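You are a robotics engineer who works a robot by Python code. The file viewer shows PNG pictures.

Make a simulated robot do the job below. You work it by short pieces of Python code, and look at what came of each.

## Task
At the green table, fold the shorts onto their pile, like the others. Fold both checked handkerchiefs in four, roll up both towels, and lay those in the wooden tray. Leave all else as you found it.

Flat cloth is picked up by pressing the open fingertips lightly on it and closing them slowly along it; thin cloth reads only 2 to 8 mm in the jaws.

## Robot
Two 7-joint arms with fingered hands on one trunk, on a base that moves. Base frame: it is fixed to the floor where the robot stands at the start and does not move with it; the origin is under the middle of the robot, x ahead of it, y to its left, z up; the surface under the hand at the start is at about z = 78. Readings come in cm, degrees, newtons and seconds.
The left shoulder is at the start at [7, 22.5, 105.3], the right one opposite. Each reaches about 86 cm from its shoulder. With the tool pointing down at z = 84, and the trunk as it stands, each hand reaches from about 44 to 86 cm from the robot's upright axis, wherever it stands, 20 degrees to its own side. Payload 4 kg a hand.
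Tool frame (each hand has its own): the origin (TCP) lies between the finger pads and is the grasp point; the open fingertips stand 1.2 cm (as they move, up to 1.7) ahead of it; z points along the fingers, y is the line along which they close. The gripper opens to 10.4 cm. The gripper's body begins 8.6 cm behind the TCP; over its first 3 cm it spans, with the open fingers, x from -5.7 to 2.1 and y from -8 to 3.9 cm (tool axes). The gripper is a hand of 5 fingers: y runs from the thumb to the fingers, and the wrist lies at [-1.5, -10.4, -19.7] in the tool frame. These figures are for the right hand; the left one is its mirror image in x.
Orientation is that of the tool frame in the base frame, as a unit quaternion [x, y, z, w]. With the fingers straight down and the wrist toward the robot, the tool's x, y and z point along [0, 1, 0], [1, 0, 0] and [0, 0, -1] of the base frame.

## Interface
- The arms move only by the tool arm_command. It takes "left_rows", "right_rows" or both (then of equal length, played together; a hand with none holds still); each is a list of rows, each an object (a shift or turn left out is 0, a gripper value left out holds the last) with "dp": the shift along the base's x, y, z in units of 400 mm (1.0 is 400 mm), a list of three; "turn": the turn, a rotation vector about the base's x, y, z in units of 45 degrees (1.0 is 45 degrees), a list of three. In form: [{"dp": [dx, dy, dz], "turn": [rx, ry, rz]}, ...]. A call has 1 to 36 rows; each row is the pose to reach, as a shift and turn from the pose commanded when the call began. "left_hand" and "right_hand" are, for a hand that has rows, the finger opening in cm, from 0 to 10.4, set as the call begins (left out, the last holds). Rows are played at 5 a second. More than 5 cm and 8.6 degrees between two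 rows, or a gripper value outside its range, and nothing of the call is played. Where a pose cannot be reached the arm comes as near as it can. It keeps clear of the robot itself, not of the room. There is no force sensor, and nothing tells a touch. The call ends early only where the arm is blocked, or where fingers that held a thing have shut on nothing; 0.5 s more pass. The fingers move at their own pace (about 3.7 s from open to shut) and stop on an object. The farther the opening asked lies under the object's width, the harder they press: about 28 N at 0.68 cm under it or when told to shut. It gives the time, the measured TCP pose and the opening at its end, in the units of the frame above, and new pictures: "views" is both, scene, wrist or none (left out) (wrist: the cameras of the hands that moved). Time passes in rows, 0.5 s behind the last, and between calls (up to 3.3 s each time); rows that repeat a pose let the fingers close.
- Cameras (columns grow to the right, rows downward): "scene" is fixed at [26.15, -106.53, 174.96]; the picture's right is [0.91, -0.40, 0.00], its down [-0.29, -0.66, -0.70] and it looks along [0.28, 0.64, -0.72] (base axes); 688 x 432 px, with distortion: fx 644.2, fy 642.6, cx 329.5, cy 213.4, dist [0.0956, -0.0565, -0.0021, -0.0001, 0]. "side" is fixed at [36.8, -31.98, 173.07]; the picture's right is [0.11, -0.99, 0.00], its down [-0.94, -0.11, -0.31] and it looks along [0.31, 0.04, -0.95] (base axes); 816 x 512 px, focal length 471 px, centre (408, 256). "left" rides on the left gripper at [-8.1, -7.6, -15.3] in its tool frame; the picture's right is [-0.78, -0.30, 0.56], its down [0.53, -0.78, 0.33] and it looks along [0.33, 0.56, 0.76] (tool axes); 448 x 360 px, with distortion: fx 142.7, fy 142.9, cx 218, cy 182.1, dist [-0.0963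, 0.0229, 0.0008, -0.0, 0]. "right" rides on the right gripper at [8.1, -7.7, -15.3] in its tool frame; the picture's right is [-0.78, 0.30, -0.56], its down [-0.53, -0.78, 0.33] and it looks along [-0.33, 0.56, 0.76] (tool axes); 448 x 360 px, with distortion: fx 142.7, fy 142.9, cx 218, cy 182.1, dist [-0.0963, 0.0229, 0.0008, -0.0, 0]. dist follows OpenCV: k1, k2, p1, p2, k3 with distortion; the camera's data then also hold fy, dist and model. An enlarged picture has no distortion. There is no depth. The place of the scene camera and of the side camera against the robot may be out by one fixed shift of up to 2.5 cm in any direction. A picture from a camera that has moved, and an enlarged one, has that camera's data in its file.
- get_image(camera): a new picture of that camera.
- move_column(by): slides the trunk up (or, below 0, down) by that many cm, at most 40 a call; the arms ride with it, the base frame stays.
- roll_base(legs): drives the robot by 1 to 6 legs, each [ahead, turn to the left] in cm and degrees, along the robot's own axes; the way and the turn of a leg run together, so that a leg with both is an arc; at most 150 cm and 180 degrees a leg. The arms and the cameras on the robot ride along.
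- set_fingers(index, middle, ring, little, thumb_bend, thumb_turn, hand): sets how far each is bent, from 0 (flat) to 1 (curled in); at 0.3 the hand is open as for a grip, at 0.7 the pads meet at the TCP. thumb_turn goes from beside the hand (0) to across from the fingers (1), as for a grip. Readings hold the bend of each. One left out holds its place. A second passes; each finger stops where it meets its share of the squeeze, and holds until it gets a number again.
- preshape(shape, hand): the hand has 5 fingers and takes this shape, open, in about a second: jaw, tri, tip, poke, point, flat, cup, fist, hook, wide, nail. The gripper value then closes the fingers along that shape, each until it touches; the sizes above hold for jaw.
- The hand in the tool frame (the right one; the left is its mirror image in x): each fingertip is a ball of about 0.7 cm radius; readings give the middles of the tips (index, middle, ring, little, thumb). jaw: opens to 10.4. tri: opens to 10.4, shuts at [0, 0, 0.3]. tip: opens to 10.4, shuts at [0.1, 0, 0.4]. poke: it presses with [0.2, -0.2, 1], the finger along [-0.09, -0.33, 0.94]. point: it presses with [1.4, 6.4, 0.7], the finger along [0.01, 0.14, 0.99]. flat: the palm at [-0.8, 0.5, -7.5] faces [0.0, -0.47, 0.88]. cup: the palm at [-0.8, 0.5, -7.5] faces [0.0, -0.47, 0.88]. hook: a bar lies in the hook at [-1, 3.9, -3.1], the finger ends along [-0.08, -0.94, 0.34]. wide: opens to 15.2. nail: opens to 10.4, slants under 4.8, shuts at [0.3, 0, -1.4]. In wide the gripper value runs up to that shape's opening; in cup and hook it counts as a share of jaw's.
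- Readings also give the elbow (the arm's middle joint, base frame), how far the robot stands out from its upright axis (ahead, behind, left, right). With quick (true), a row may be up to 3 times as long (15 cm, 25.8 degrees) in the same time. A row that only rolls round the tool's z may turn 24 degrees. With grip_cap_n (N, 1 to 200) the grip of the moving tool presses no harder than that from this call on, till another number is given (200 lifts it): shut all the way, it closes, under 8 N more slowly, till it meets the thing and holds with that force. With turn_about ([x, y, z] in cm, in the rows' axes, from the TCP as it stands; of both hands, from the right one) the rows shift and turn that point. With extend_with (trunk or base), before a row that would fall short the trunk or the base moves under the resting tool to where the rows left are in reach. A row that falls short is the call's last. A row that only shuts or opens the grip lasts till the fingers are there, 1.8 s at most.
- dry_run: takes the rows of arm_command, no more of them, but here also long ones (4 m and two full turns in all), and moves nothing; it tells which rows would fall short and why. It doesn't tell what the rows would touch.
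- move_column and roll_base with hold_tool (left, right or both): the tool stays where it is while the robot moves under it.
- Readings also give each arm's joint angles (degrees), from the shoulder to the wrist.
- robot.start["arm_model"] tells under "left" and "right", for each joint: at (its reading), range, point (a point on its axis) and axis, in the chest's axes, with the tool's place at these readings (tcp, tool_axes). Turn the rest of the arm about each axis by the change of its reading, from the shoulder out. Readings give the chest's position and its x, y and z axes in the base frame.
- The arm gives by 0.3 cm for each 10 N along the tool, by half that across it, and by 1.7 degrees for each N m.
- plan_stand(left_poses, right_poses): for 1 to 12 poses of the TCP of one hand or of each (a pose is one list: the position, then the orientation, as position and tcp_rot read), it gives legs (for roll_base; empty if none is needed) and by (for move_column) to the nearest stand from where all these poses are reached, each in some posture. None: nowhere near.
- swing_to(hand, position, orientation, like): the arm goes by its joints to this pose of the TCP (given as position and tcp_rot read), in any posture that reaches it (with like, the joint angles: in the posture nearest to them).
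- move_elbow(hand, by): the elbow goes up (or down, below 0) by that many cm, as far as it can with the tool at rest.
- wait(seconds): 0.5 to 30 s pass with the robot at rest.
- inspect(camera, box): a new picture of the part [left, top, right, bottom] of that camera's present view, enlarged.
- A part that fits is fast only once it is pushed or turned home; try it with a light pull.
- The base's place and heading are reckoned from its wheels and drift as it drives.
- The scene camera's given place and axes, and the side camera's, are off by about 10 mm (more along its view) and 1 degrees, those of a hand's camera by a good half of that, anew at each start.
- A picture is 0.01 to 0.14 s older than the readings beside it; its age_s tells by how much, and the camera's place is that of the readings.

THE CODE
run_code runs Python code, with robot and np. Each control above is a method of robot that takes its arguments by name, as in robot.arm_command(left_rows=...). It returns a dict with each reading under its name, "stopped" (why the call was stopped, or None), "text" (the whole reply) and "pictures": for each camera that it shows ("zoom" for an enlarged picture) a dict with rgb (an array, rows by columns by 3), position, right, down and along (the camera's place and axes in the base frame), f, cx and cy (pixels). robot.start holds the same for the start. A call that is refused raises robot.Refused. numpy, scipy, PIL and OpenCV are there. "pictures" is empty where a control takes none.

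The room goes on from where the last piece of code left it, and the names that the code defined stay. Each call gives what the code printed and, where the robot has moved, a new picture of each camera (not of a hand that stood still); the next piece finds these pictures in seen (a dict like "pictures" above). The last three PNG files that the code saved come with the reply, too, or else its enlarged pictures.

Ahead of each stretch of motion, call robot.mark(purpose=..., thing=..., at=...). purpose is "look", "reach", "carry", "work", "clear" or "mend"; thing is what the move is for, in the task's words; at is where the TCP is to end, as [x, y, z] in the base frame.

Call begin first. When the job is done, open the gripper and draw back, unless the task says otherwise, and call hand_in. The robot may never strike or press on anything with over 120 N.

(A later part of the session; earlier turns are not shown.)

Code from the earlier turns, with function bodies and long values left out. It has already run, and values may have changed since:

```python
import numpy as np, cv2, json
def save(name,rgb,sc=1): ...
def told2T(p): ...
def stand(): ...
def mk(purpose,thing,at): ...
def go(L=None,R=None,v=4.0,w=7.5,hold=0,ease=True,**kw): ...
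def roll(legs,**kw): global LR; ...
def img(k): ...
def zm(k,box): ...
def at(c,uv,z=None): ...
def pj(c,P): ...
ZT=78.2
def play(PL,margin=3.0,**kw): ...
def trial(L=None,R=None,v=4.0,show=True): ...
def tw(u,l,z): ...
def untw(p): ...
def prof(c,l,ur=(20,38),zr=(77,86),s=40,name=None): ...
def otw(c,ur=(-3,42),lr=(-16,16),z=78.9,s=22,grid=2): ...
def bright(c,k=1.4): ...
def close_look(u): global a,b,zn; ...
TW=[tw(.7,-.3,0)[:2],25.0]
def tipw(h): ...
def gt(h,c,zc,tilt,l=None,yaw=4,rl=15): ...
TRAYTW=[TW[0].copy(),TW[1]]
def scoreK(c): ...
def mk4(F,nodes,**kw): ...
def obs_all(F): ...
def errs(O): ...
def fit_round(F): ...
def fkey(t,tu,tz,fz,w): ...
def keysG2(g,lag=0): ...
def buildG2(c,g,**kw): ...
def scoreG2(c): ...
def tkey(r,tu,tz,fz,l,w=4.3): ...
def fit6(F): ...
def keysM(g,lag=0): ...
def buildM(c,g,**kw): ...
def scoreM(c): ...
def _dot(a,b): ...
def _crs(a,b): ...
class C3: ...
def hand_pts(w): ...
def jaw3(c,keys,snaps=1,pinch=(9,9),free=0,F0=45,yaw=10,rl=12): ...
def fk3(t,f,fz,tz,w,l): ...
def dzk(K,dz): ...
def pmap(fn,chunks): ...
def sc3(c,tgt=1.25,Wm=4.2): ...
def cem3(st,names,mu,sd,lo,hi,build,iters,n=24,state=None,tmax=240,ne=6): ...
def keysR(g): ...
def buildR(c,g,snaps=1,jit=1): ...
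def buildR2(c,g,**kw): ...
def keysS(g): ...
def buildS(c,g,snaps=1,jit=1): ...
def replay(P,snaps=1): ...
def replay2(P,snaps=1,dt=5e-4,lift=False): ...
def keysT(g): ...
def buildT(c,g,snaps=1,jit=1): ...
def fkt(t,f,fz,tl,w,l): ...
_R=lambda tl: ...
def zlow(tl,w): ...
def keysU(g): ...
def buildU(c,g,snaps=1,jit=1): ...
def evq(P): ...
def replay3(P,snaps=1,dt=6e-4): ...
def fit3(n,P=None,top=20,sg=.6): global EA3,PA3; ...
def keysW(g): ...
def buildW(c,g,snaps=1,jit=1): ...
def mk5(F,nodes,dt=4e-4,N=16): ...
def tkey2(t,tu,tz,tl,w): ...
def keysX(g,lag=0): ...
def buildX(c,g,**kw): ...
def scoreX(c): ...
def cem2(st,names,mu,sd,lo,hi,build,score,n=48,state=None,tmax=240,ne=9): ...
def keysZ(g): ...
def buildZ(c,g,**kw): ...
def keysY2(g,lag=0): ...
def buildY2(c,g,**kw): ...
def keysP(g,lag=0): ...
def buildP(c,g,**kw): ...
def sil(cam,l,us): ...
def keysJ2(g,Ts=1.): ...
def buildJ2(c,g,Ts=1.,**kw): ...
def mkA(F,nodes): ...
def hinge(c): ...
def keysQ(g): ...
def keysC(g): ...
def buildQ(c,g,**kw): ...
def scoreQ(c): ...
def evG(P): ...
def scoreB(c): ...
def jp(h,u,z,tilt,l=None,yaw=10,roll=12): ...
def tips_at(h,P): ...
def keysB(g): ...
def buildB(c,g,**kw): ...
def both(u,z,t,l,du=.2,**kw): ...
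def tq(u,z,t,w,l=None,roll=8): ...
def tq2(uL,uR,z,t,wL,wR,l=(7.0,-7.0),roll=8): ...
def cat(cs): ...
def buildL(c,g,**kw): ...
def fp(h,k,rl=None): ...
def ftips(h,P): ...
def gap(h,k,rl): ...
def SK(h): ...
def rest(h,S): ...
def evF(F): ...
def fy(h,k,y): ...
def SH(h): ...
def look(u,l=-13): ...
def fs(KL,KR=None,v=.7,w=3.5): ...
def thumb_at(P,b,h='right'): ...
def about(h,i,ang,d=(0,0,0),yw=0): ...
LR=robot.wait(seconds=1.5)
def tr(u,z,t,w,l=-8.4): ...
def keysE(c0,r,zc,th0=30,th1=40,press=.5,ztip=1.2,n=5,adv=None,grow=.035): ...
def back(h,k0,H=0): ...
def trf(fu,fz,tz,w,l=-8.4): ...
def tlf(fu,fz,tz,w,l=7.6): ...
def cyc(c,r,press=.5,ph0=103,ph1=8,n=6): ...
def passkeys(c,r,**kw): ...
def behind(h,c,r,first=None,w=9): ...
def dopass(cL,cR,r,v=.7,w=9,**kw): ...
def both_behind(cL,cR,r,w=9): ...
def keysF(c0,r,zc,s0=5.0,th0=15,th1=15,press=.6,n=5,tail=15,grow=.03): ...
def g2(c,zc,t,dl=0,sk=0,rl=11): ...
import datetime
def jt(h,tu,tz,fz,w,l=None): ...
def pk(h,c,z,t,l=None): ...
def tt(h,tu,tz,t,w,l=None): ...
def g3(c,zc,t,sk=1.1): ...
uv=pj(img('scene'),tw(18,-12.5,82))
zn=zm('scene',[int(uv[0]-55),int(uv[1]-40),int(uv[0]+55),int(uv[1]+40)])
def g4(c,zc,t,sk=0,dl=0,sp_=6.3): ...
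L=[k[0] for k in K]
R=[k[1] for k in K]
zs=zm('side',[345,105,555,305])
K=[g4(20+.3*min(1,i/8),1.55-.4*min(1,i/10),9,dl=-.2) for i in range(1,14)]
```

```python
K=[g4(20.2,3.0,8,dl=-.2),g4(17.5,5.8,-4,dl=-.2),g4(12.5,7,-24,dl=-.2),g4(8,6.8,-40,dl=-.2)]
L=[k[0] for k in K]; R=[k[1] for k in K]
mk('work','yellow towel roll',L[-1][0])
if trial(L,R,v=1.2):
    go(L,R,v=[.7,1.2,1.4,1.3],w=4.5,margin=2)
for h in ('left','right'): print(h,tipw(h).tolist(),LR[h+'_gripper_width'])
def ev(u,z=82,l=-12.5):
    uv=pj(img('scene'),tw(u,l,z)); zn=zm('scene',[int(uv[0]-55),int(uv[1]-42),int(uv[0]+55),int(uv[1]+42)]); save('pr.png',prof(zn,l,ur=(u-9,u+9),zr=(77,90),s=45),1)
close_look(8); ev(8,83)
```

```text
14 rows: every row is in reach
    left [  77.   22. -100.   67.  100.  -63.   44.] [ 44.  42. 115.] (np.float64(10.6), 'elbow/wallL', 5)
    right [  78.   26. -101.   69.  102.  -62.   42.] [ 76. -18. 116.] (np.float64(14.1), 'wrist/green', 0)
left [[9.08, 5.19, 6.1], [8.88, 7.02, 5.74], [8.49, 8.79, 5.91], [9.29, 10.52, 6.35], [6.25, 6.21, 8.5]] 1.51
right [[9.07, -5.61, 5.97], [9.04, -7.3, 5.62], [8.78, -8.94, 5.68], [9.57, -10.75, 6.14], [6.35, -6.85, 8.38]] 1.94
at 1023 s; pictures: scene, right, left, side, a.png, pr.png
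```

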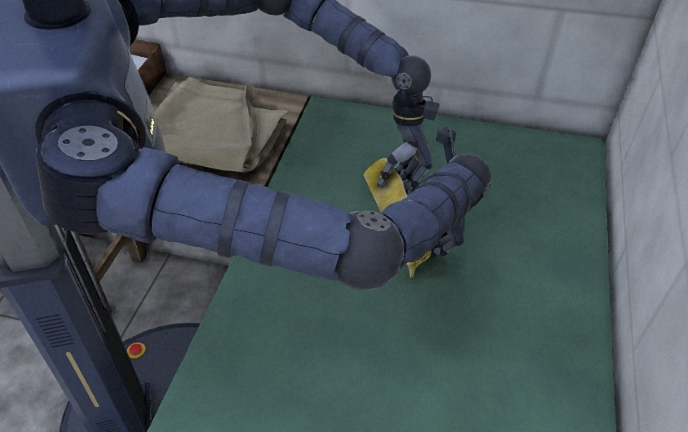

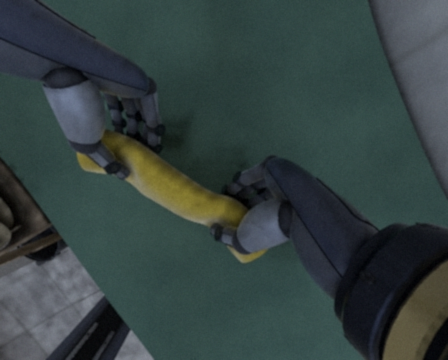

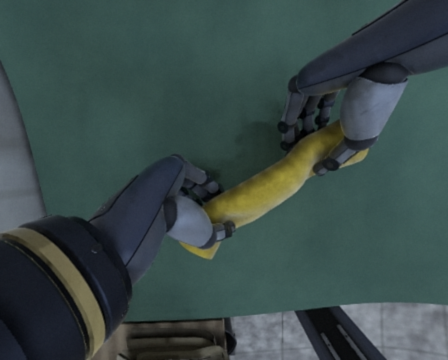

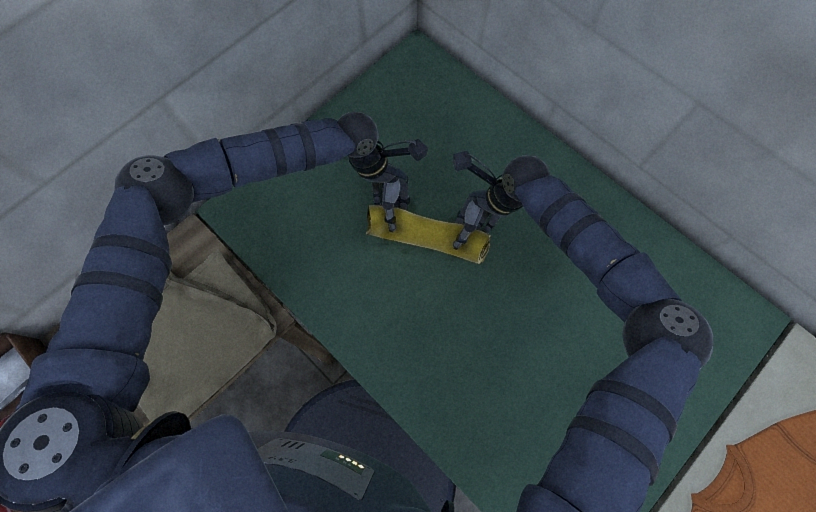

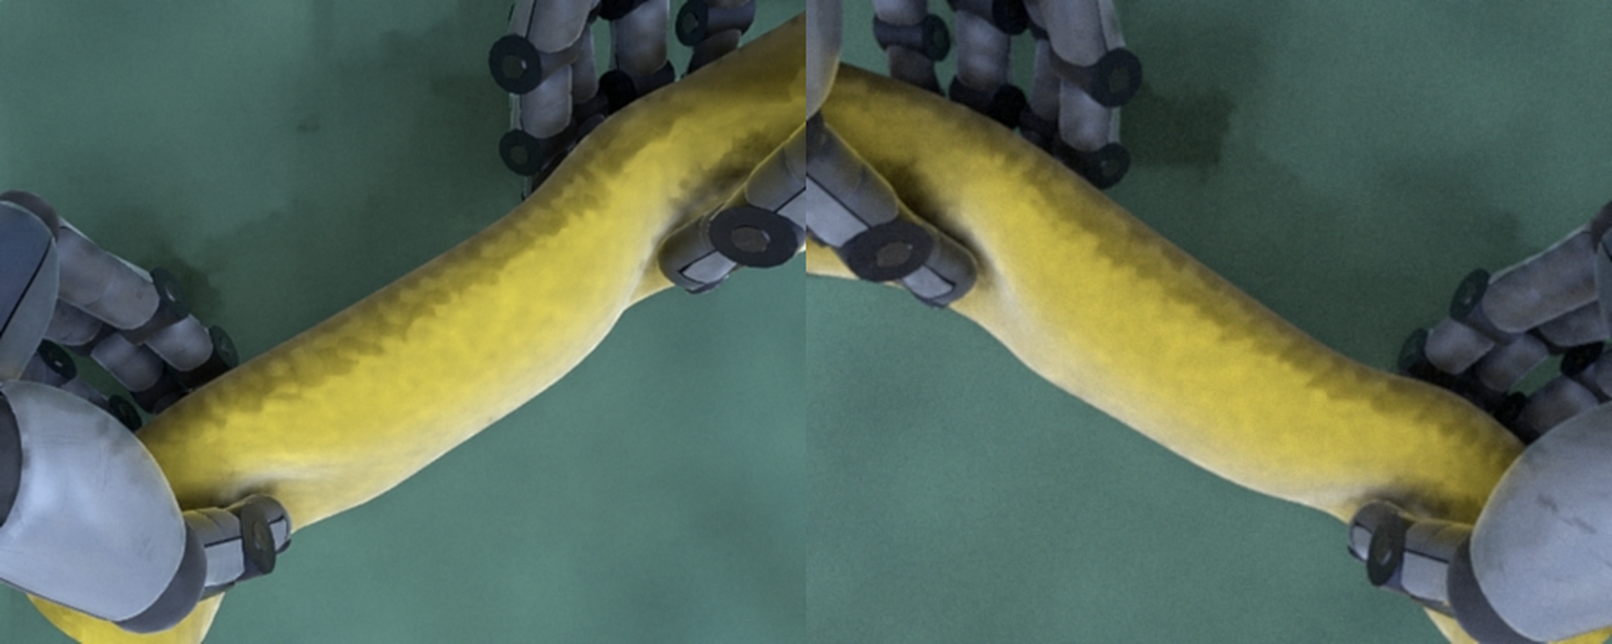

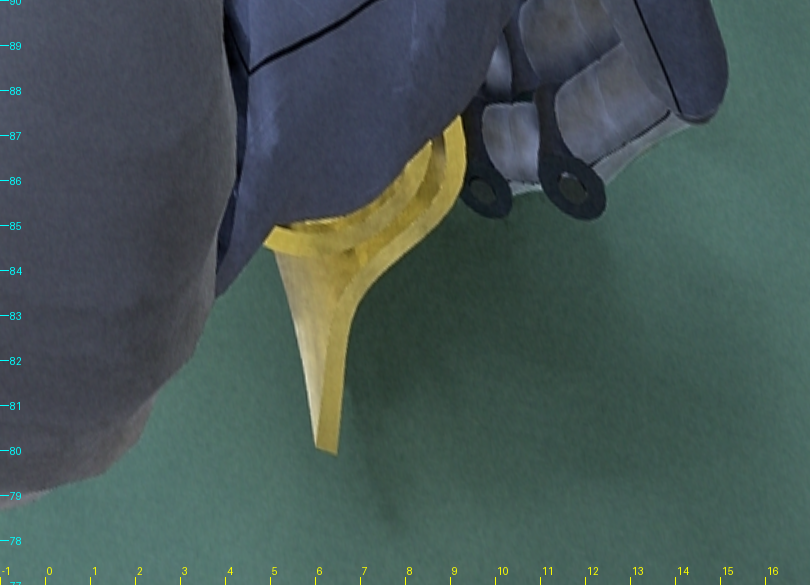

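```python
K=[g4(6,12,-36,dl=-.2),g4(2,19,-30,dl=-.2)]
L=[k[0] for k in K]; R=[k[1] for k in K]
mk('carry','yellow towel roll',L[-1][0])
ok=trial(L,R,v=2)
if ok: go(L,R,v=2,w=4.5,margin=2)
for h in ('left','right'): print(h,tipw(h).tolist(),LR[h+'_gripper_width'],told2T(LR[h+'_elbow']).round(1))
print([ (k,v) for k,v in LR.items() if 'stands' in k])
```

```text
8 rows: every row is in reach
    left [ 91.  35. -99. 102.  90. -64.  67.] [ 39.  47. 123.] (np.float64(6.6), 'elbow/wallL', 7)
    right [  93.   40. -101.  104.   92.  -62.   65.] [ 76. -26. 124.] (np.float64(23.4), 'cam/green', 0)
left [[3.14, 5.22, 18.49], [3.01, 7.05, 18.07], [2.78, 8.73, 18.07], [3.32, 10.55, 18.72], [-0.08, 6.33, 20.17]] 1.33 [ 38.9  47.4 122.6]
right [[3.14, -5.58, 18.32], [3.18, -7.27, 17.96], [2.91, -8.91, 17.98], [3.61, -10.73, 18.56], [0.06, -6.74, 20.24]] 1.94 [ 76.2 -25.9 123.5]
[('stands out', [56.0, 27.0, 47.0, 49.0])]
at 1025 s; pictures: scene, right, left, side
```

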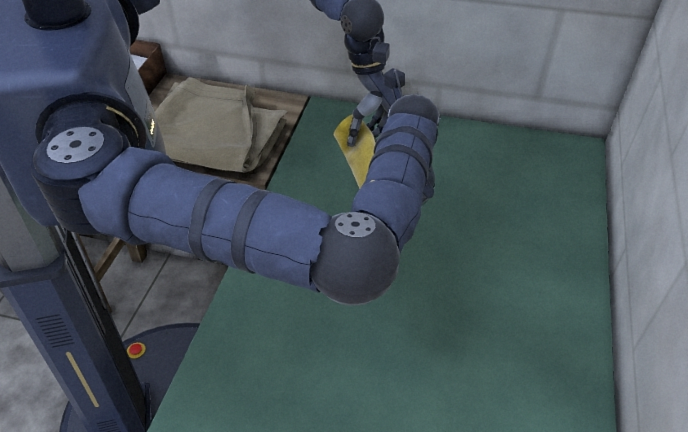

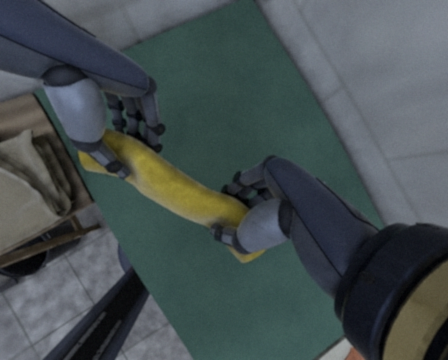

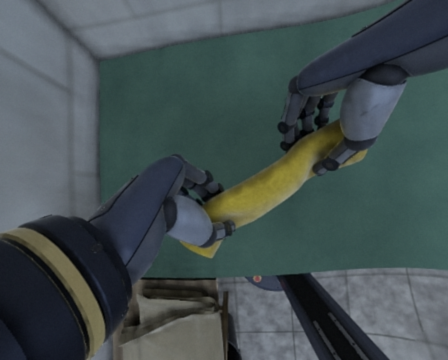

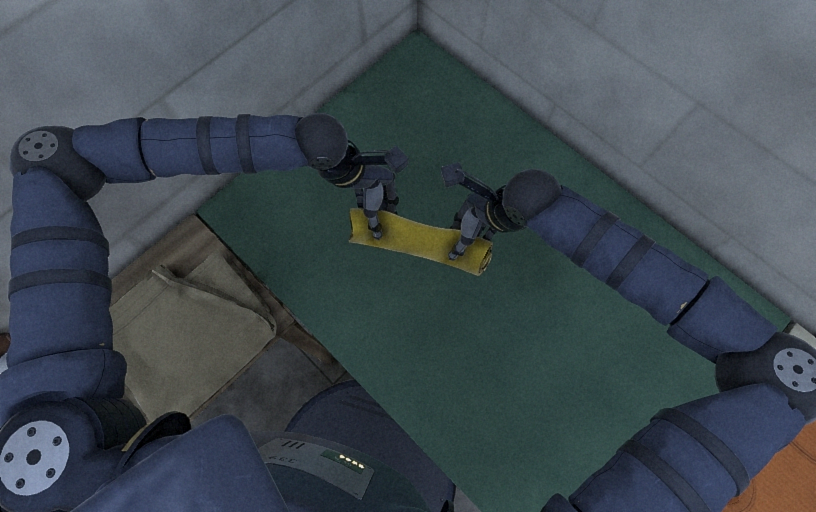

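```python
mk('carry','yellow towel roll',np.array([-8.9,44.0,97.]))
TWY=[np.array(TW[0]).copy(),TW[1]]
roll([(0,78.5)])
print(stand()); 
TW[0],TW[1]=np.array(TRAYTW[0],float).copy(),TRAYTW[1]
for h in ('left','right'): print(h,tipw(h).tolist(),LR[h+'_gripper_width'],told2T(LR[h+'_elbow']).round(1))
zl=zm('left',[0,60,448,360]); zr=zm('right',[0,60,448,360])
save('a.png',np.hstack([bright(zl,1.5),bright(zr,1.5)]),1.8)
save('b.png',np.hstack([bright(otw(c,ur=(-20,20),lr=(-20,20),z=86.4,s=18),1.4) for c in (zl,zr)]),1)
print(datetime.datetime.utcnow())
```

```text
[ 26.87  -4.31 107.73 122.58]
left [[-3.81, -16.98, 18.4], [-4.32, -15.34, 18.03], [-5.05, -13.78, 18.07], [-4.97, -11.86, 18.73], [-7.2, -16.56, 20.16]] 1.3 [-22.   16.9 122.6]
right [[-1.03, -27.62, 18.3], [-0.57, -29.24, 17.94], [-0.42, -30.9, 17.95], [0.71, -32.49, 18.54], [-3.72, -29.51, 20.22]] 1.94 [ 56.9  40.4 123.5]
Traceback (most recent call last):
  File "code581", line 9, in <module>
    save('b.png',np.hstack([bright(otw(c,ur=(-20,20),lr=(-20,20),z=86.4,s=18),1.4) for c in (zl,zr)]),1)
                            ~~~~~~^^^^^^^^^^^^^^^^^^^^^^^^^^^^^^^^^^^^^^^^^^^^^^^^
  File "code225", line 1, in bright
    def bright(c,k=1.4): return np.clip(c['rgb']*k,0,255).astype(np.uint8)
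                                        ~^^^^^^^
IndexError: only integers, slices (`:`), ellipsis (`...`), numpy.newaxis (`None`) and integer or boolean arrays are valid indices
at 1029 s; pictures: scene, right, left, side, a.png
```

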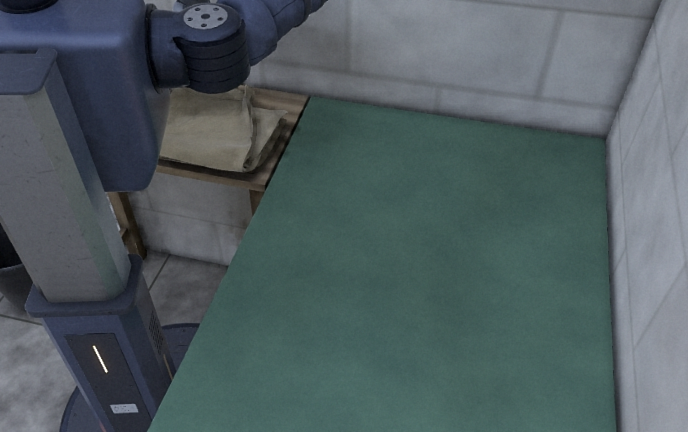

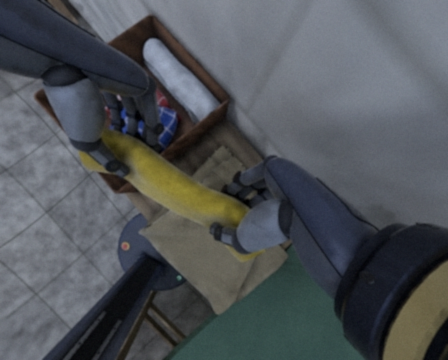

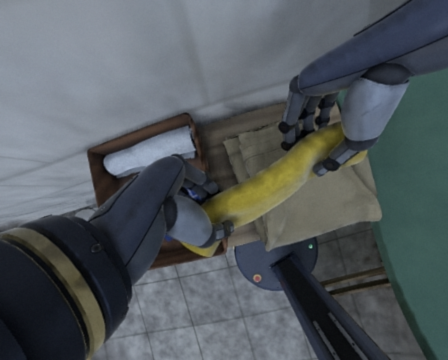

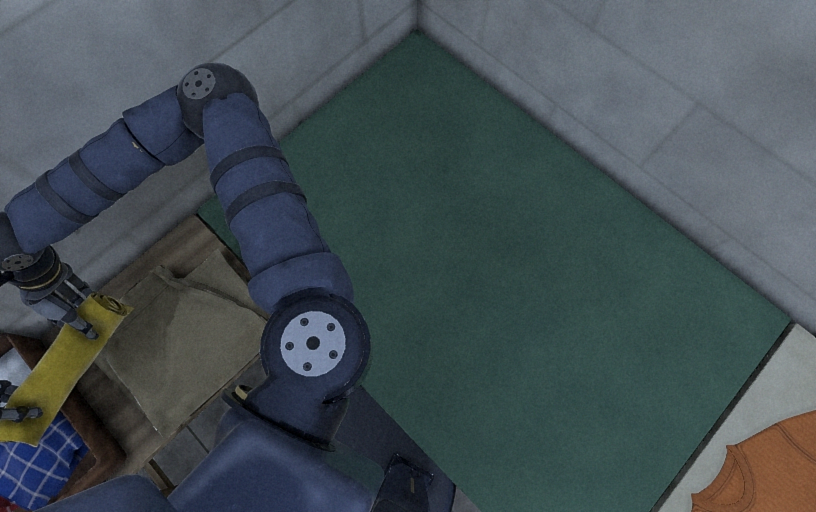

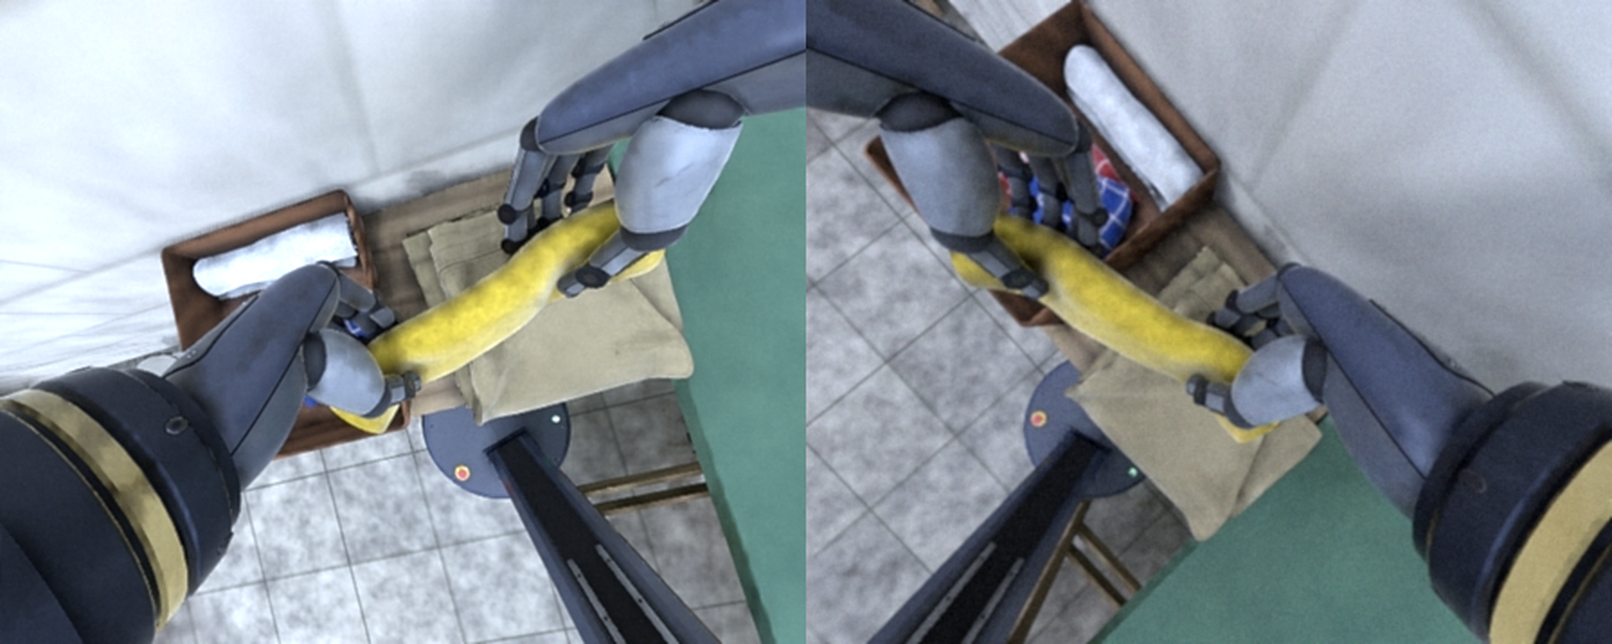

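```python
def gain(a,k=1.4): return np.clip(a*k,0,255).astype(np.uint8)
save('b.png',np.hstack([gain(otw(c,ur=(-20,20),lr=(-20,20),z=86.4,s=18)) for c in (zl,zr)]),1)
def g5(u,z,t,dl=0): return g4(u,z-ZT,t,dl=dl)
for t in (-38,-30,-20):
    K=[g5(-2,96,(t-30)/2,-10),g5(-1.5,94,t),g5(-1.5,88,t),g5(.5,85.2,t+4),g5(2.5,83.8,t/2),g5(3,83,10)]
    print(t); trial([k[0] for k in K],[k[1] for k in K],v=2)
```

```text
-38
24 rows: every row is in reach
    left [ 63.  54. -90.  80.  96. -19.  -5.] [-27.   6. 113.] (np.float64(8.6), 'wrist/tray', 23)
    right [  83.   -7. -125.   76.   33.  -58.  129.] [ 31.  38. 118.] (np.float64(7.7), 'wrist/wallL', 16)
-30
23 rows: every row is in reach
    left [ 63.  54. -89.  80.  96. -19.  -5.] [-27.   6. 113.] (np.float64(8.6), 'wrist/tray', 22)
    right [  82.   -6. -123.   76.   32.  -59.  127.] [ 32.  38. 117.] (np.float64(8.6), 'wrist/tray', 22)
-20
22 rows: every row is in reach
    left [ 63.  54. -90.  80.  96. -19.  -5.] [-27.   6. 113.] (np.float64(8.6), 'wrist/tray', 21)
    right [  81.   -5. -121.   76.   30.  -60.  125.] [ 32.  38. 116.] (np.float64(8.6), 'wrist/tray', 21)
at 1029 s; pictures: scene, side, b.png
```

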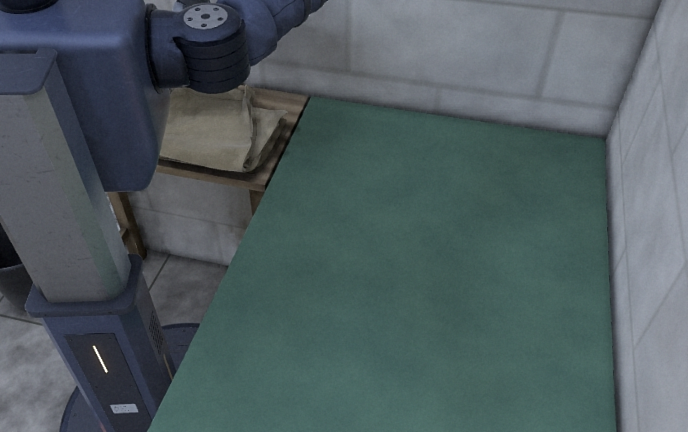

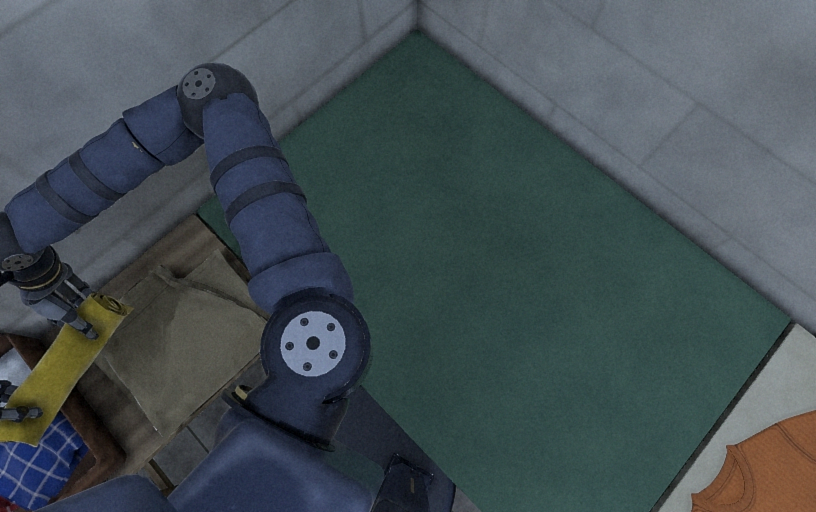

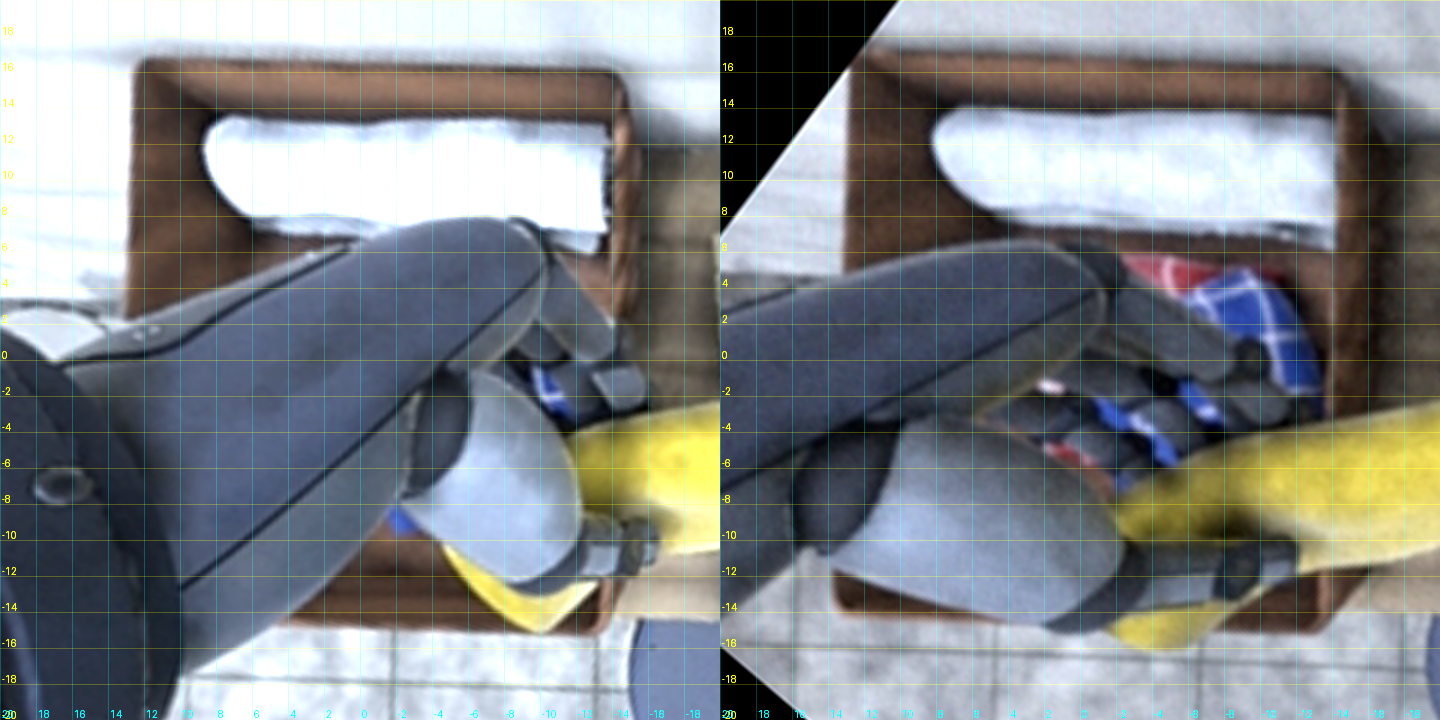

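```python
p_=tw(.6,-.6,0); TW[0]=np.array(p_[:2]); TW[1]=90.9
K=[g5(-2,96.5,-33,-10),g5(-2,93.6,-38)]
L=[k[0] for k in K]; R=[k[1] for k in K]
mk('carry','yellow towel roll',L[-1][0])
if trial(L,R,v=2): go(L,R,v=2,w=4,margin=2)
for h in ('left','right'): print(h,tipw(h).tolist(),LR[h+'_gripper_width'],told2T(LR[h+'_elbow']).round(1))
zl=zm('left',[60,50,448,360]); zr=zm('right',[0,50,388,360])
save('a.png',np.hstack([bright(zl,1.4),bright(zr,1.4)]),1.8)
save('b.png',np.vstack([np.hstack([gain(otw(c,ur=ur,lr=(-20,20),z=z,s=18),1.3) for c in (zl,zr)]) for z,ur in ((86.4,(-18,19)),(94.5,(-10,6)))]),1)
```

```text
13 rows: every row is in reach
    left [ 84.  37. -95.  58. 108. -81.   4.] [-22.  16. 120.] (np.float64(8.8), 'wrist/wallL', 12)
    right [ 86.   3. -99.  66.  95. -64.  81.] [ 36.  40. 120.] (np.float64(8.3), 'wrist/wallL', 12)
left [[-1.03, 5.51, 14.72], [-1.25, 7.15, 14.38], [-1.57, 8.89, 14.45], [-0.81, 10.72, 14.89], [-3.86, 6.53, 16.7]] 1.22 [-22.5  16.  119.3]
right [[-0.95, -5.46, 14.49], [-0.97, -7.14, 14.12], [-1.24, -8.79, 14.16], [-0.46, -10.6, 14.64], [-3.73, -6.62, 16.81]] 1.91 [ 35.8  40.4 119.5]
at 1033 s; pictures: scene, right, left, side, a.png, b.png
```

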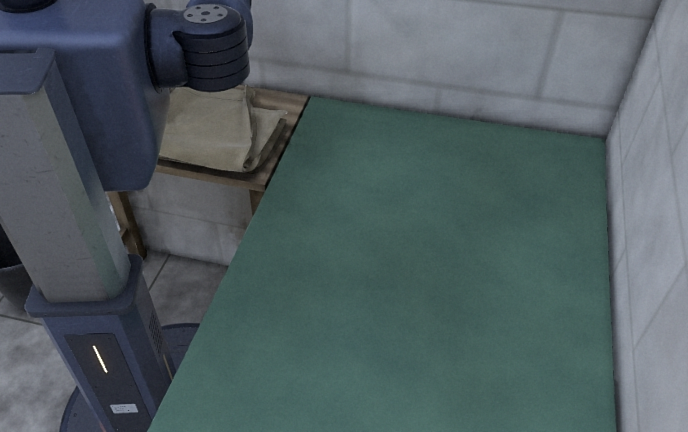

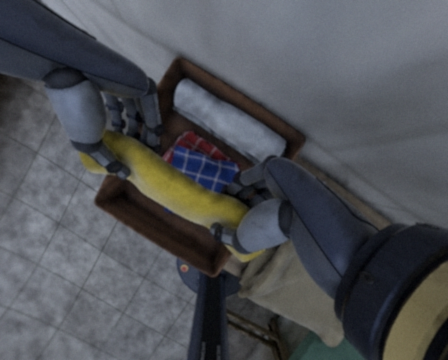

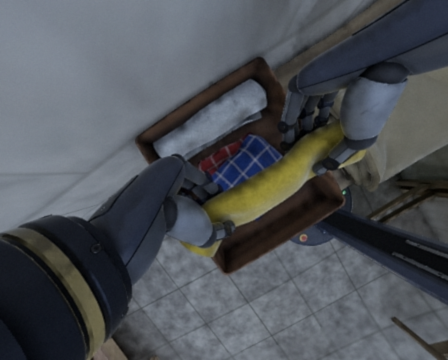

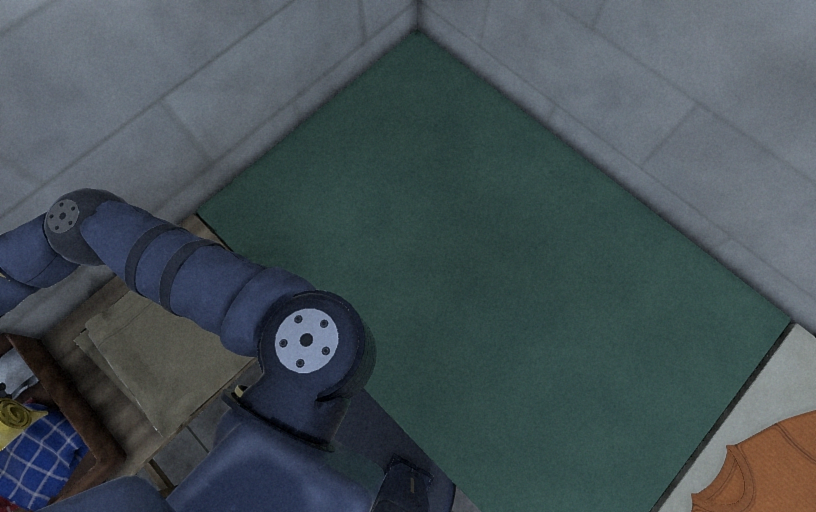

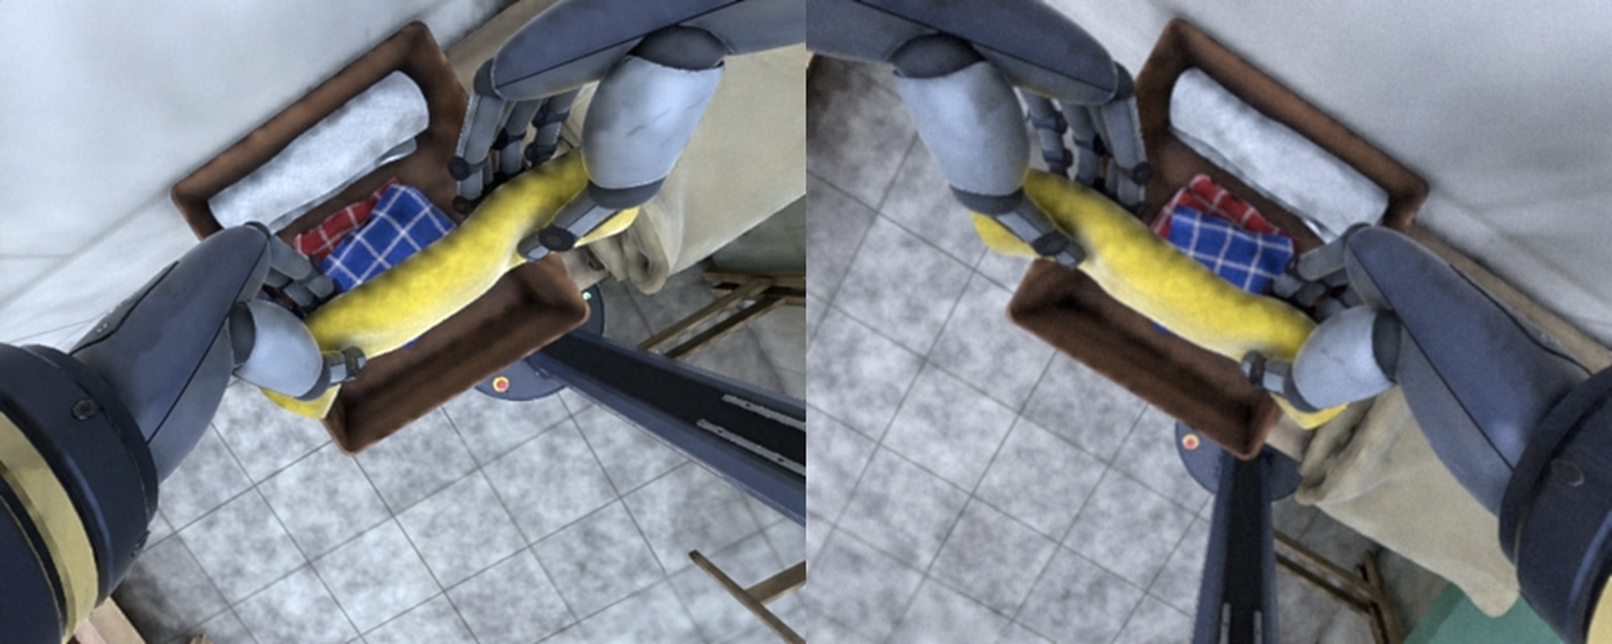

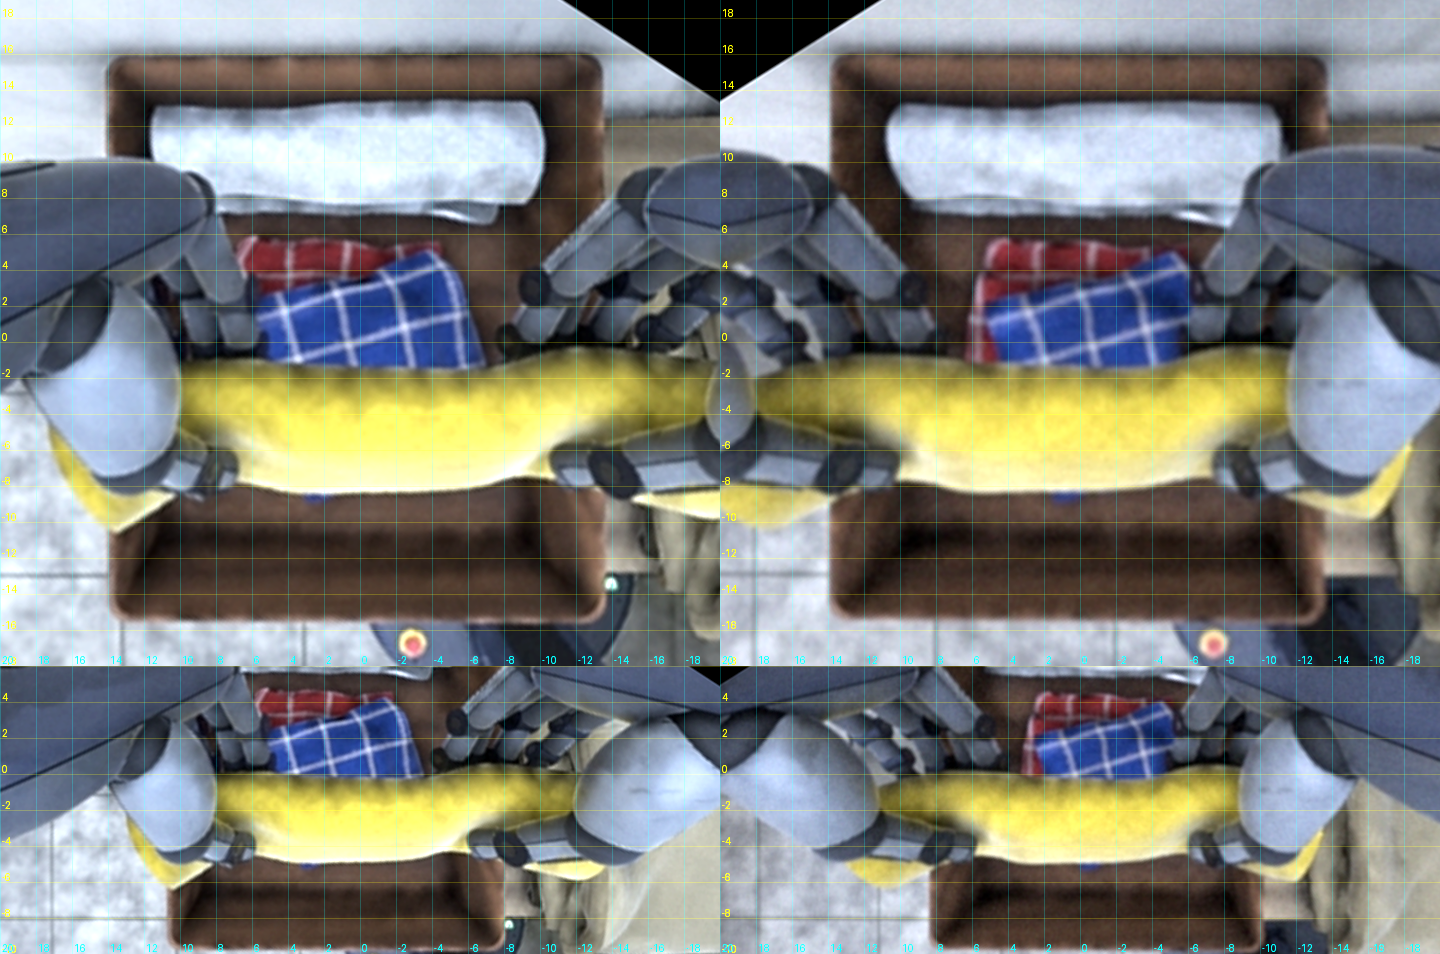

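```python
def g6(u,z,t,dl=.25,sp_=6.15,rl=12.5): return gt('left',u,z-ZT,t,l=sp_+dl,yaw=8,rl=rl),gt('right',u,z-ZT,t,l=-sp_+dl,yaw=8,rl=rl)
K=[g6(-1.6,90.5,-38),g6(-1.0,86.9,-37),g6(.6,85.5,-30)]
L=[k[0] for k in K]; R=[k[1] for k in K]
mk('carry','yellow towel roll',g6(2.9,83.3,10)[0][0])
K2=[g6(2.4,84.4,-16),g6(3.0,83.7,-2),g6(2.9,83.35,10)]
if trial(L+[k[0] for k in K2],R+[k[1] for k in K2],v=1.0): go(L,R,v=[1.1,.9,.6],w=3.5,margin=2)
for h in ('left','right'): print(h,tipw(h).tolist(),LR[h+'_gripper_width'],told2T(LR[h+'_elbow']).round(1))
zl=zm('left',[60,50,448,360]); zr=zm('right',[0,50,388,360])
save('a.png',np.hstack([bright(zl,1.4),bright(zr,1.4)]),1.8)
zs=zm('side',[0,340,130,500]); save('b.png',bright(zs,1.7),1.4)
```

```text
16 rows: every row is in reach
    left [ 63.  52. -89.  81.  90. -20.  -1.] [-26.   6. 113.] (np.float64(8.2), 'wrist/wallL', 6)
    right [  84.   -8. -125.   74.   36.  -61.  126.] [ 30.  38. 118.] (np.float64(7.7), 'wrist/wallL', 6)
left [[1.56, 5.69, 6.8], [1.37, 7.32, 6.49], [1.15, 9.09, 6.57], [1.79, 10.82, 7.22], [-1.41, 6.69, 8.45]] 1.22 [-21.2  16.6 115.8]
right [[1.79, -5.02, 6.51], [1.86, -6.72, 6.21], [1.62, -8.36, 6.29], [2.36, -10.14, 6.95], [-1.27, -6.16, 8.46]] 1.91 [ 33.5  38.9 115.4]
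at 1036 s; pictures: scene, right, left, side, a.png, b.png
```

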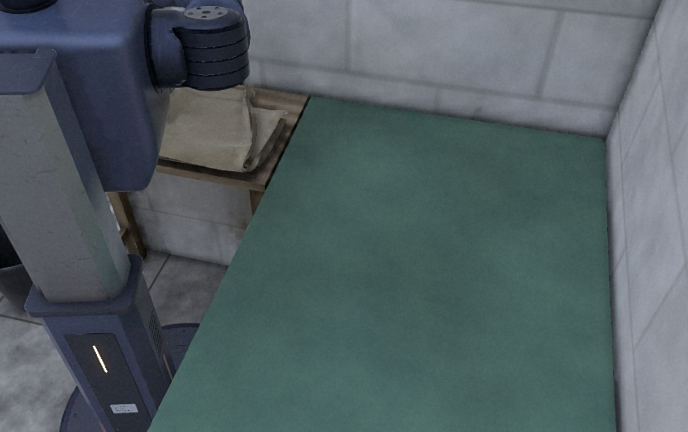

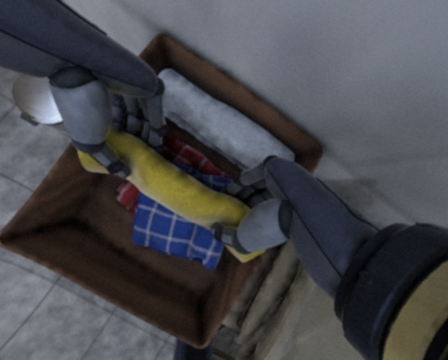

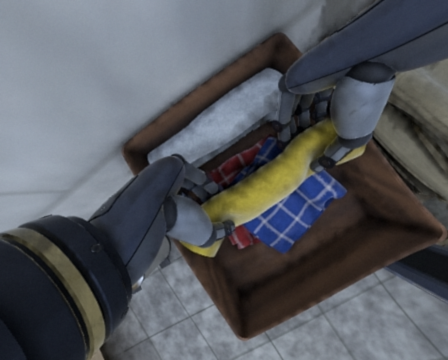

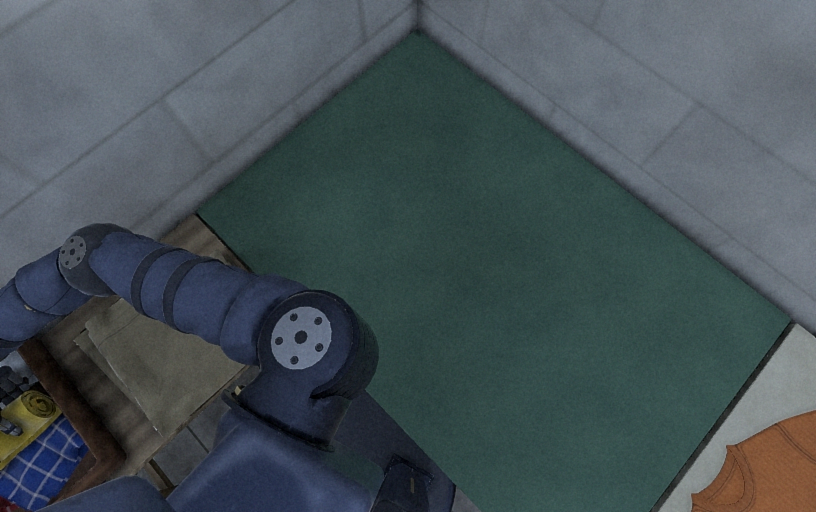

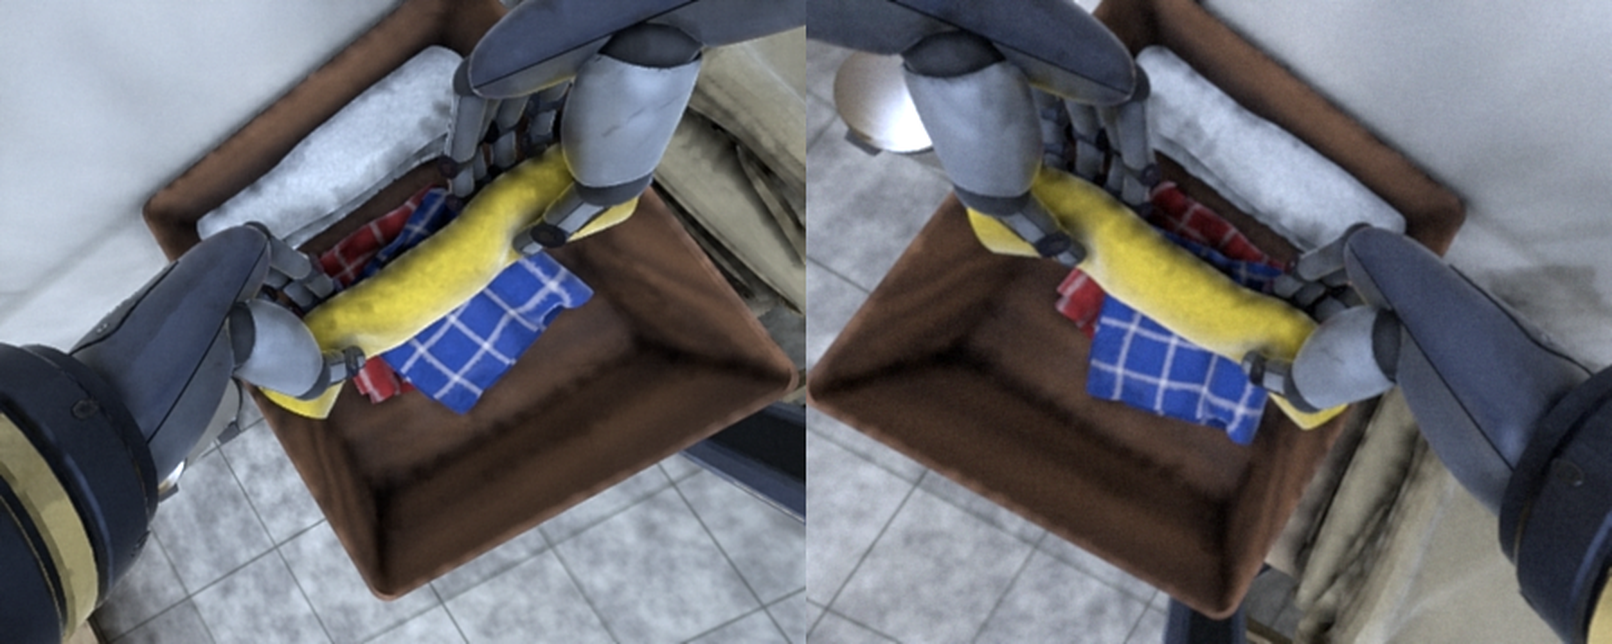

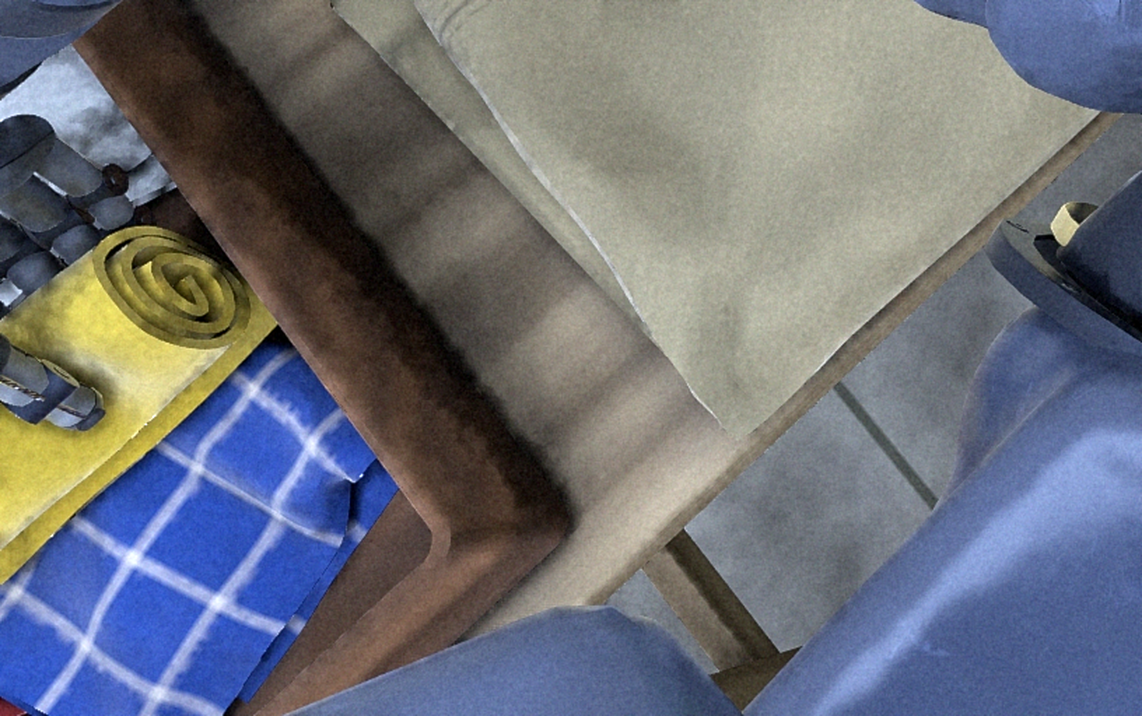

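```python
def sidept(zs,px,z,k=1.4): return (untw(at(zs,np.array(px)/k,z))).round(1)
print([sidept(zs,p,81.2) for p in ((275,330),(120,475),(10,580))])
K=[g6(2.0,84.5,-26),g6(3.0,83.8,-16)]
go([k[0] for k in K],[k[1] for k in K],v=.55,w=3,margin=2)
for h in ('left','right'): print(h,tipw(h).tolist(),LR[h+'_gripper_width'],told2T(LR[h+'_elbow']).round(1))
zl=zm('left',[60,50,448,360]); zr=zm('right',[0,50,388,360])
save('a.png',np.hstack([bright(zl,1.4),bright(zr,1.4)]),1.8)
zs=zm('side',[0,360,110,470]); save('b.png',bright(zs,1.7),1.4)
```

```text
[array([ -1.6, -10.7,  81.2]), array([-1.9, -3.3, 81.2]), array([-2.1,  1.8, 81.2])]
left [[4.07, 5.62, 5.35], [3.97, 7.25, 5.0], [3.72, 9.02, 5.02], [4.18, 10.75, 5.8], [0.78, 6.56, 6.16]] 1.22 [-23.   14.  114.5]
right [[4.31, -5.07, 5.16], [4.45, -6.77, 4.88], [4.21, -8.42, 4.9], [4.76, -10.2, 5.71], [0.88, -6.22, 6.32]] 1.94 [ 33.9  38.8 114.4]
at 1038 s; pictures: scene, right, left, side, a.png, b.png
```

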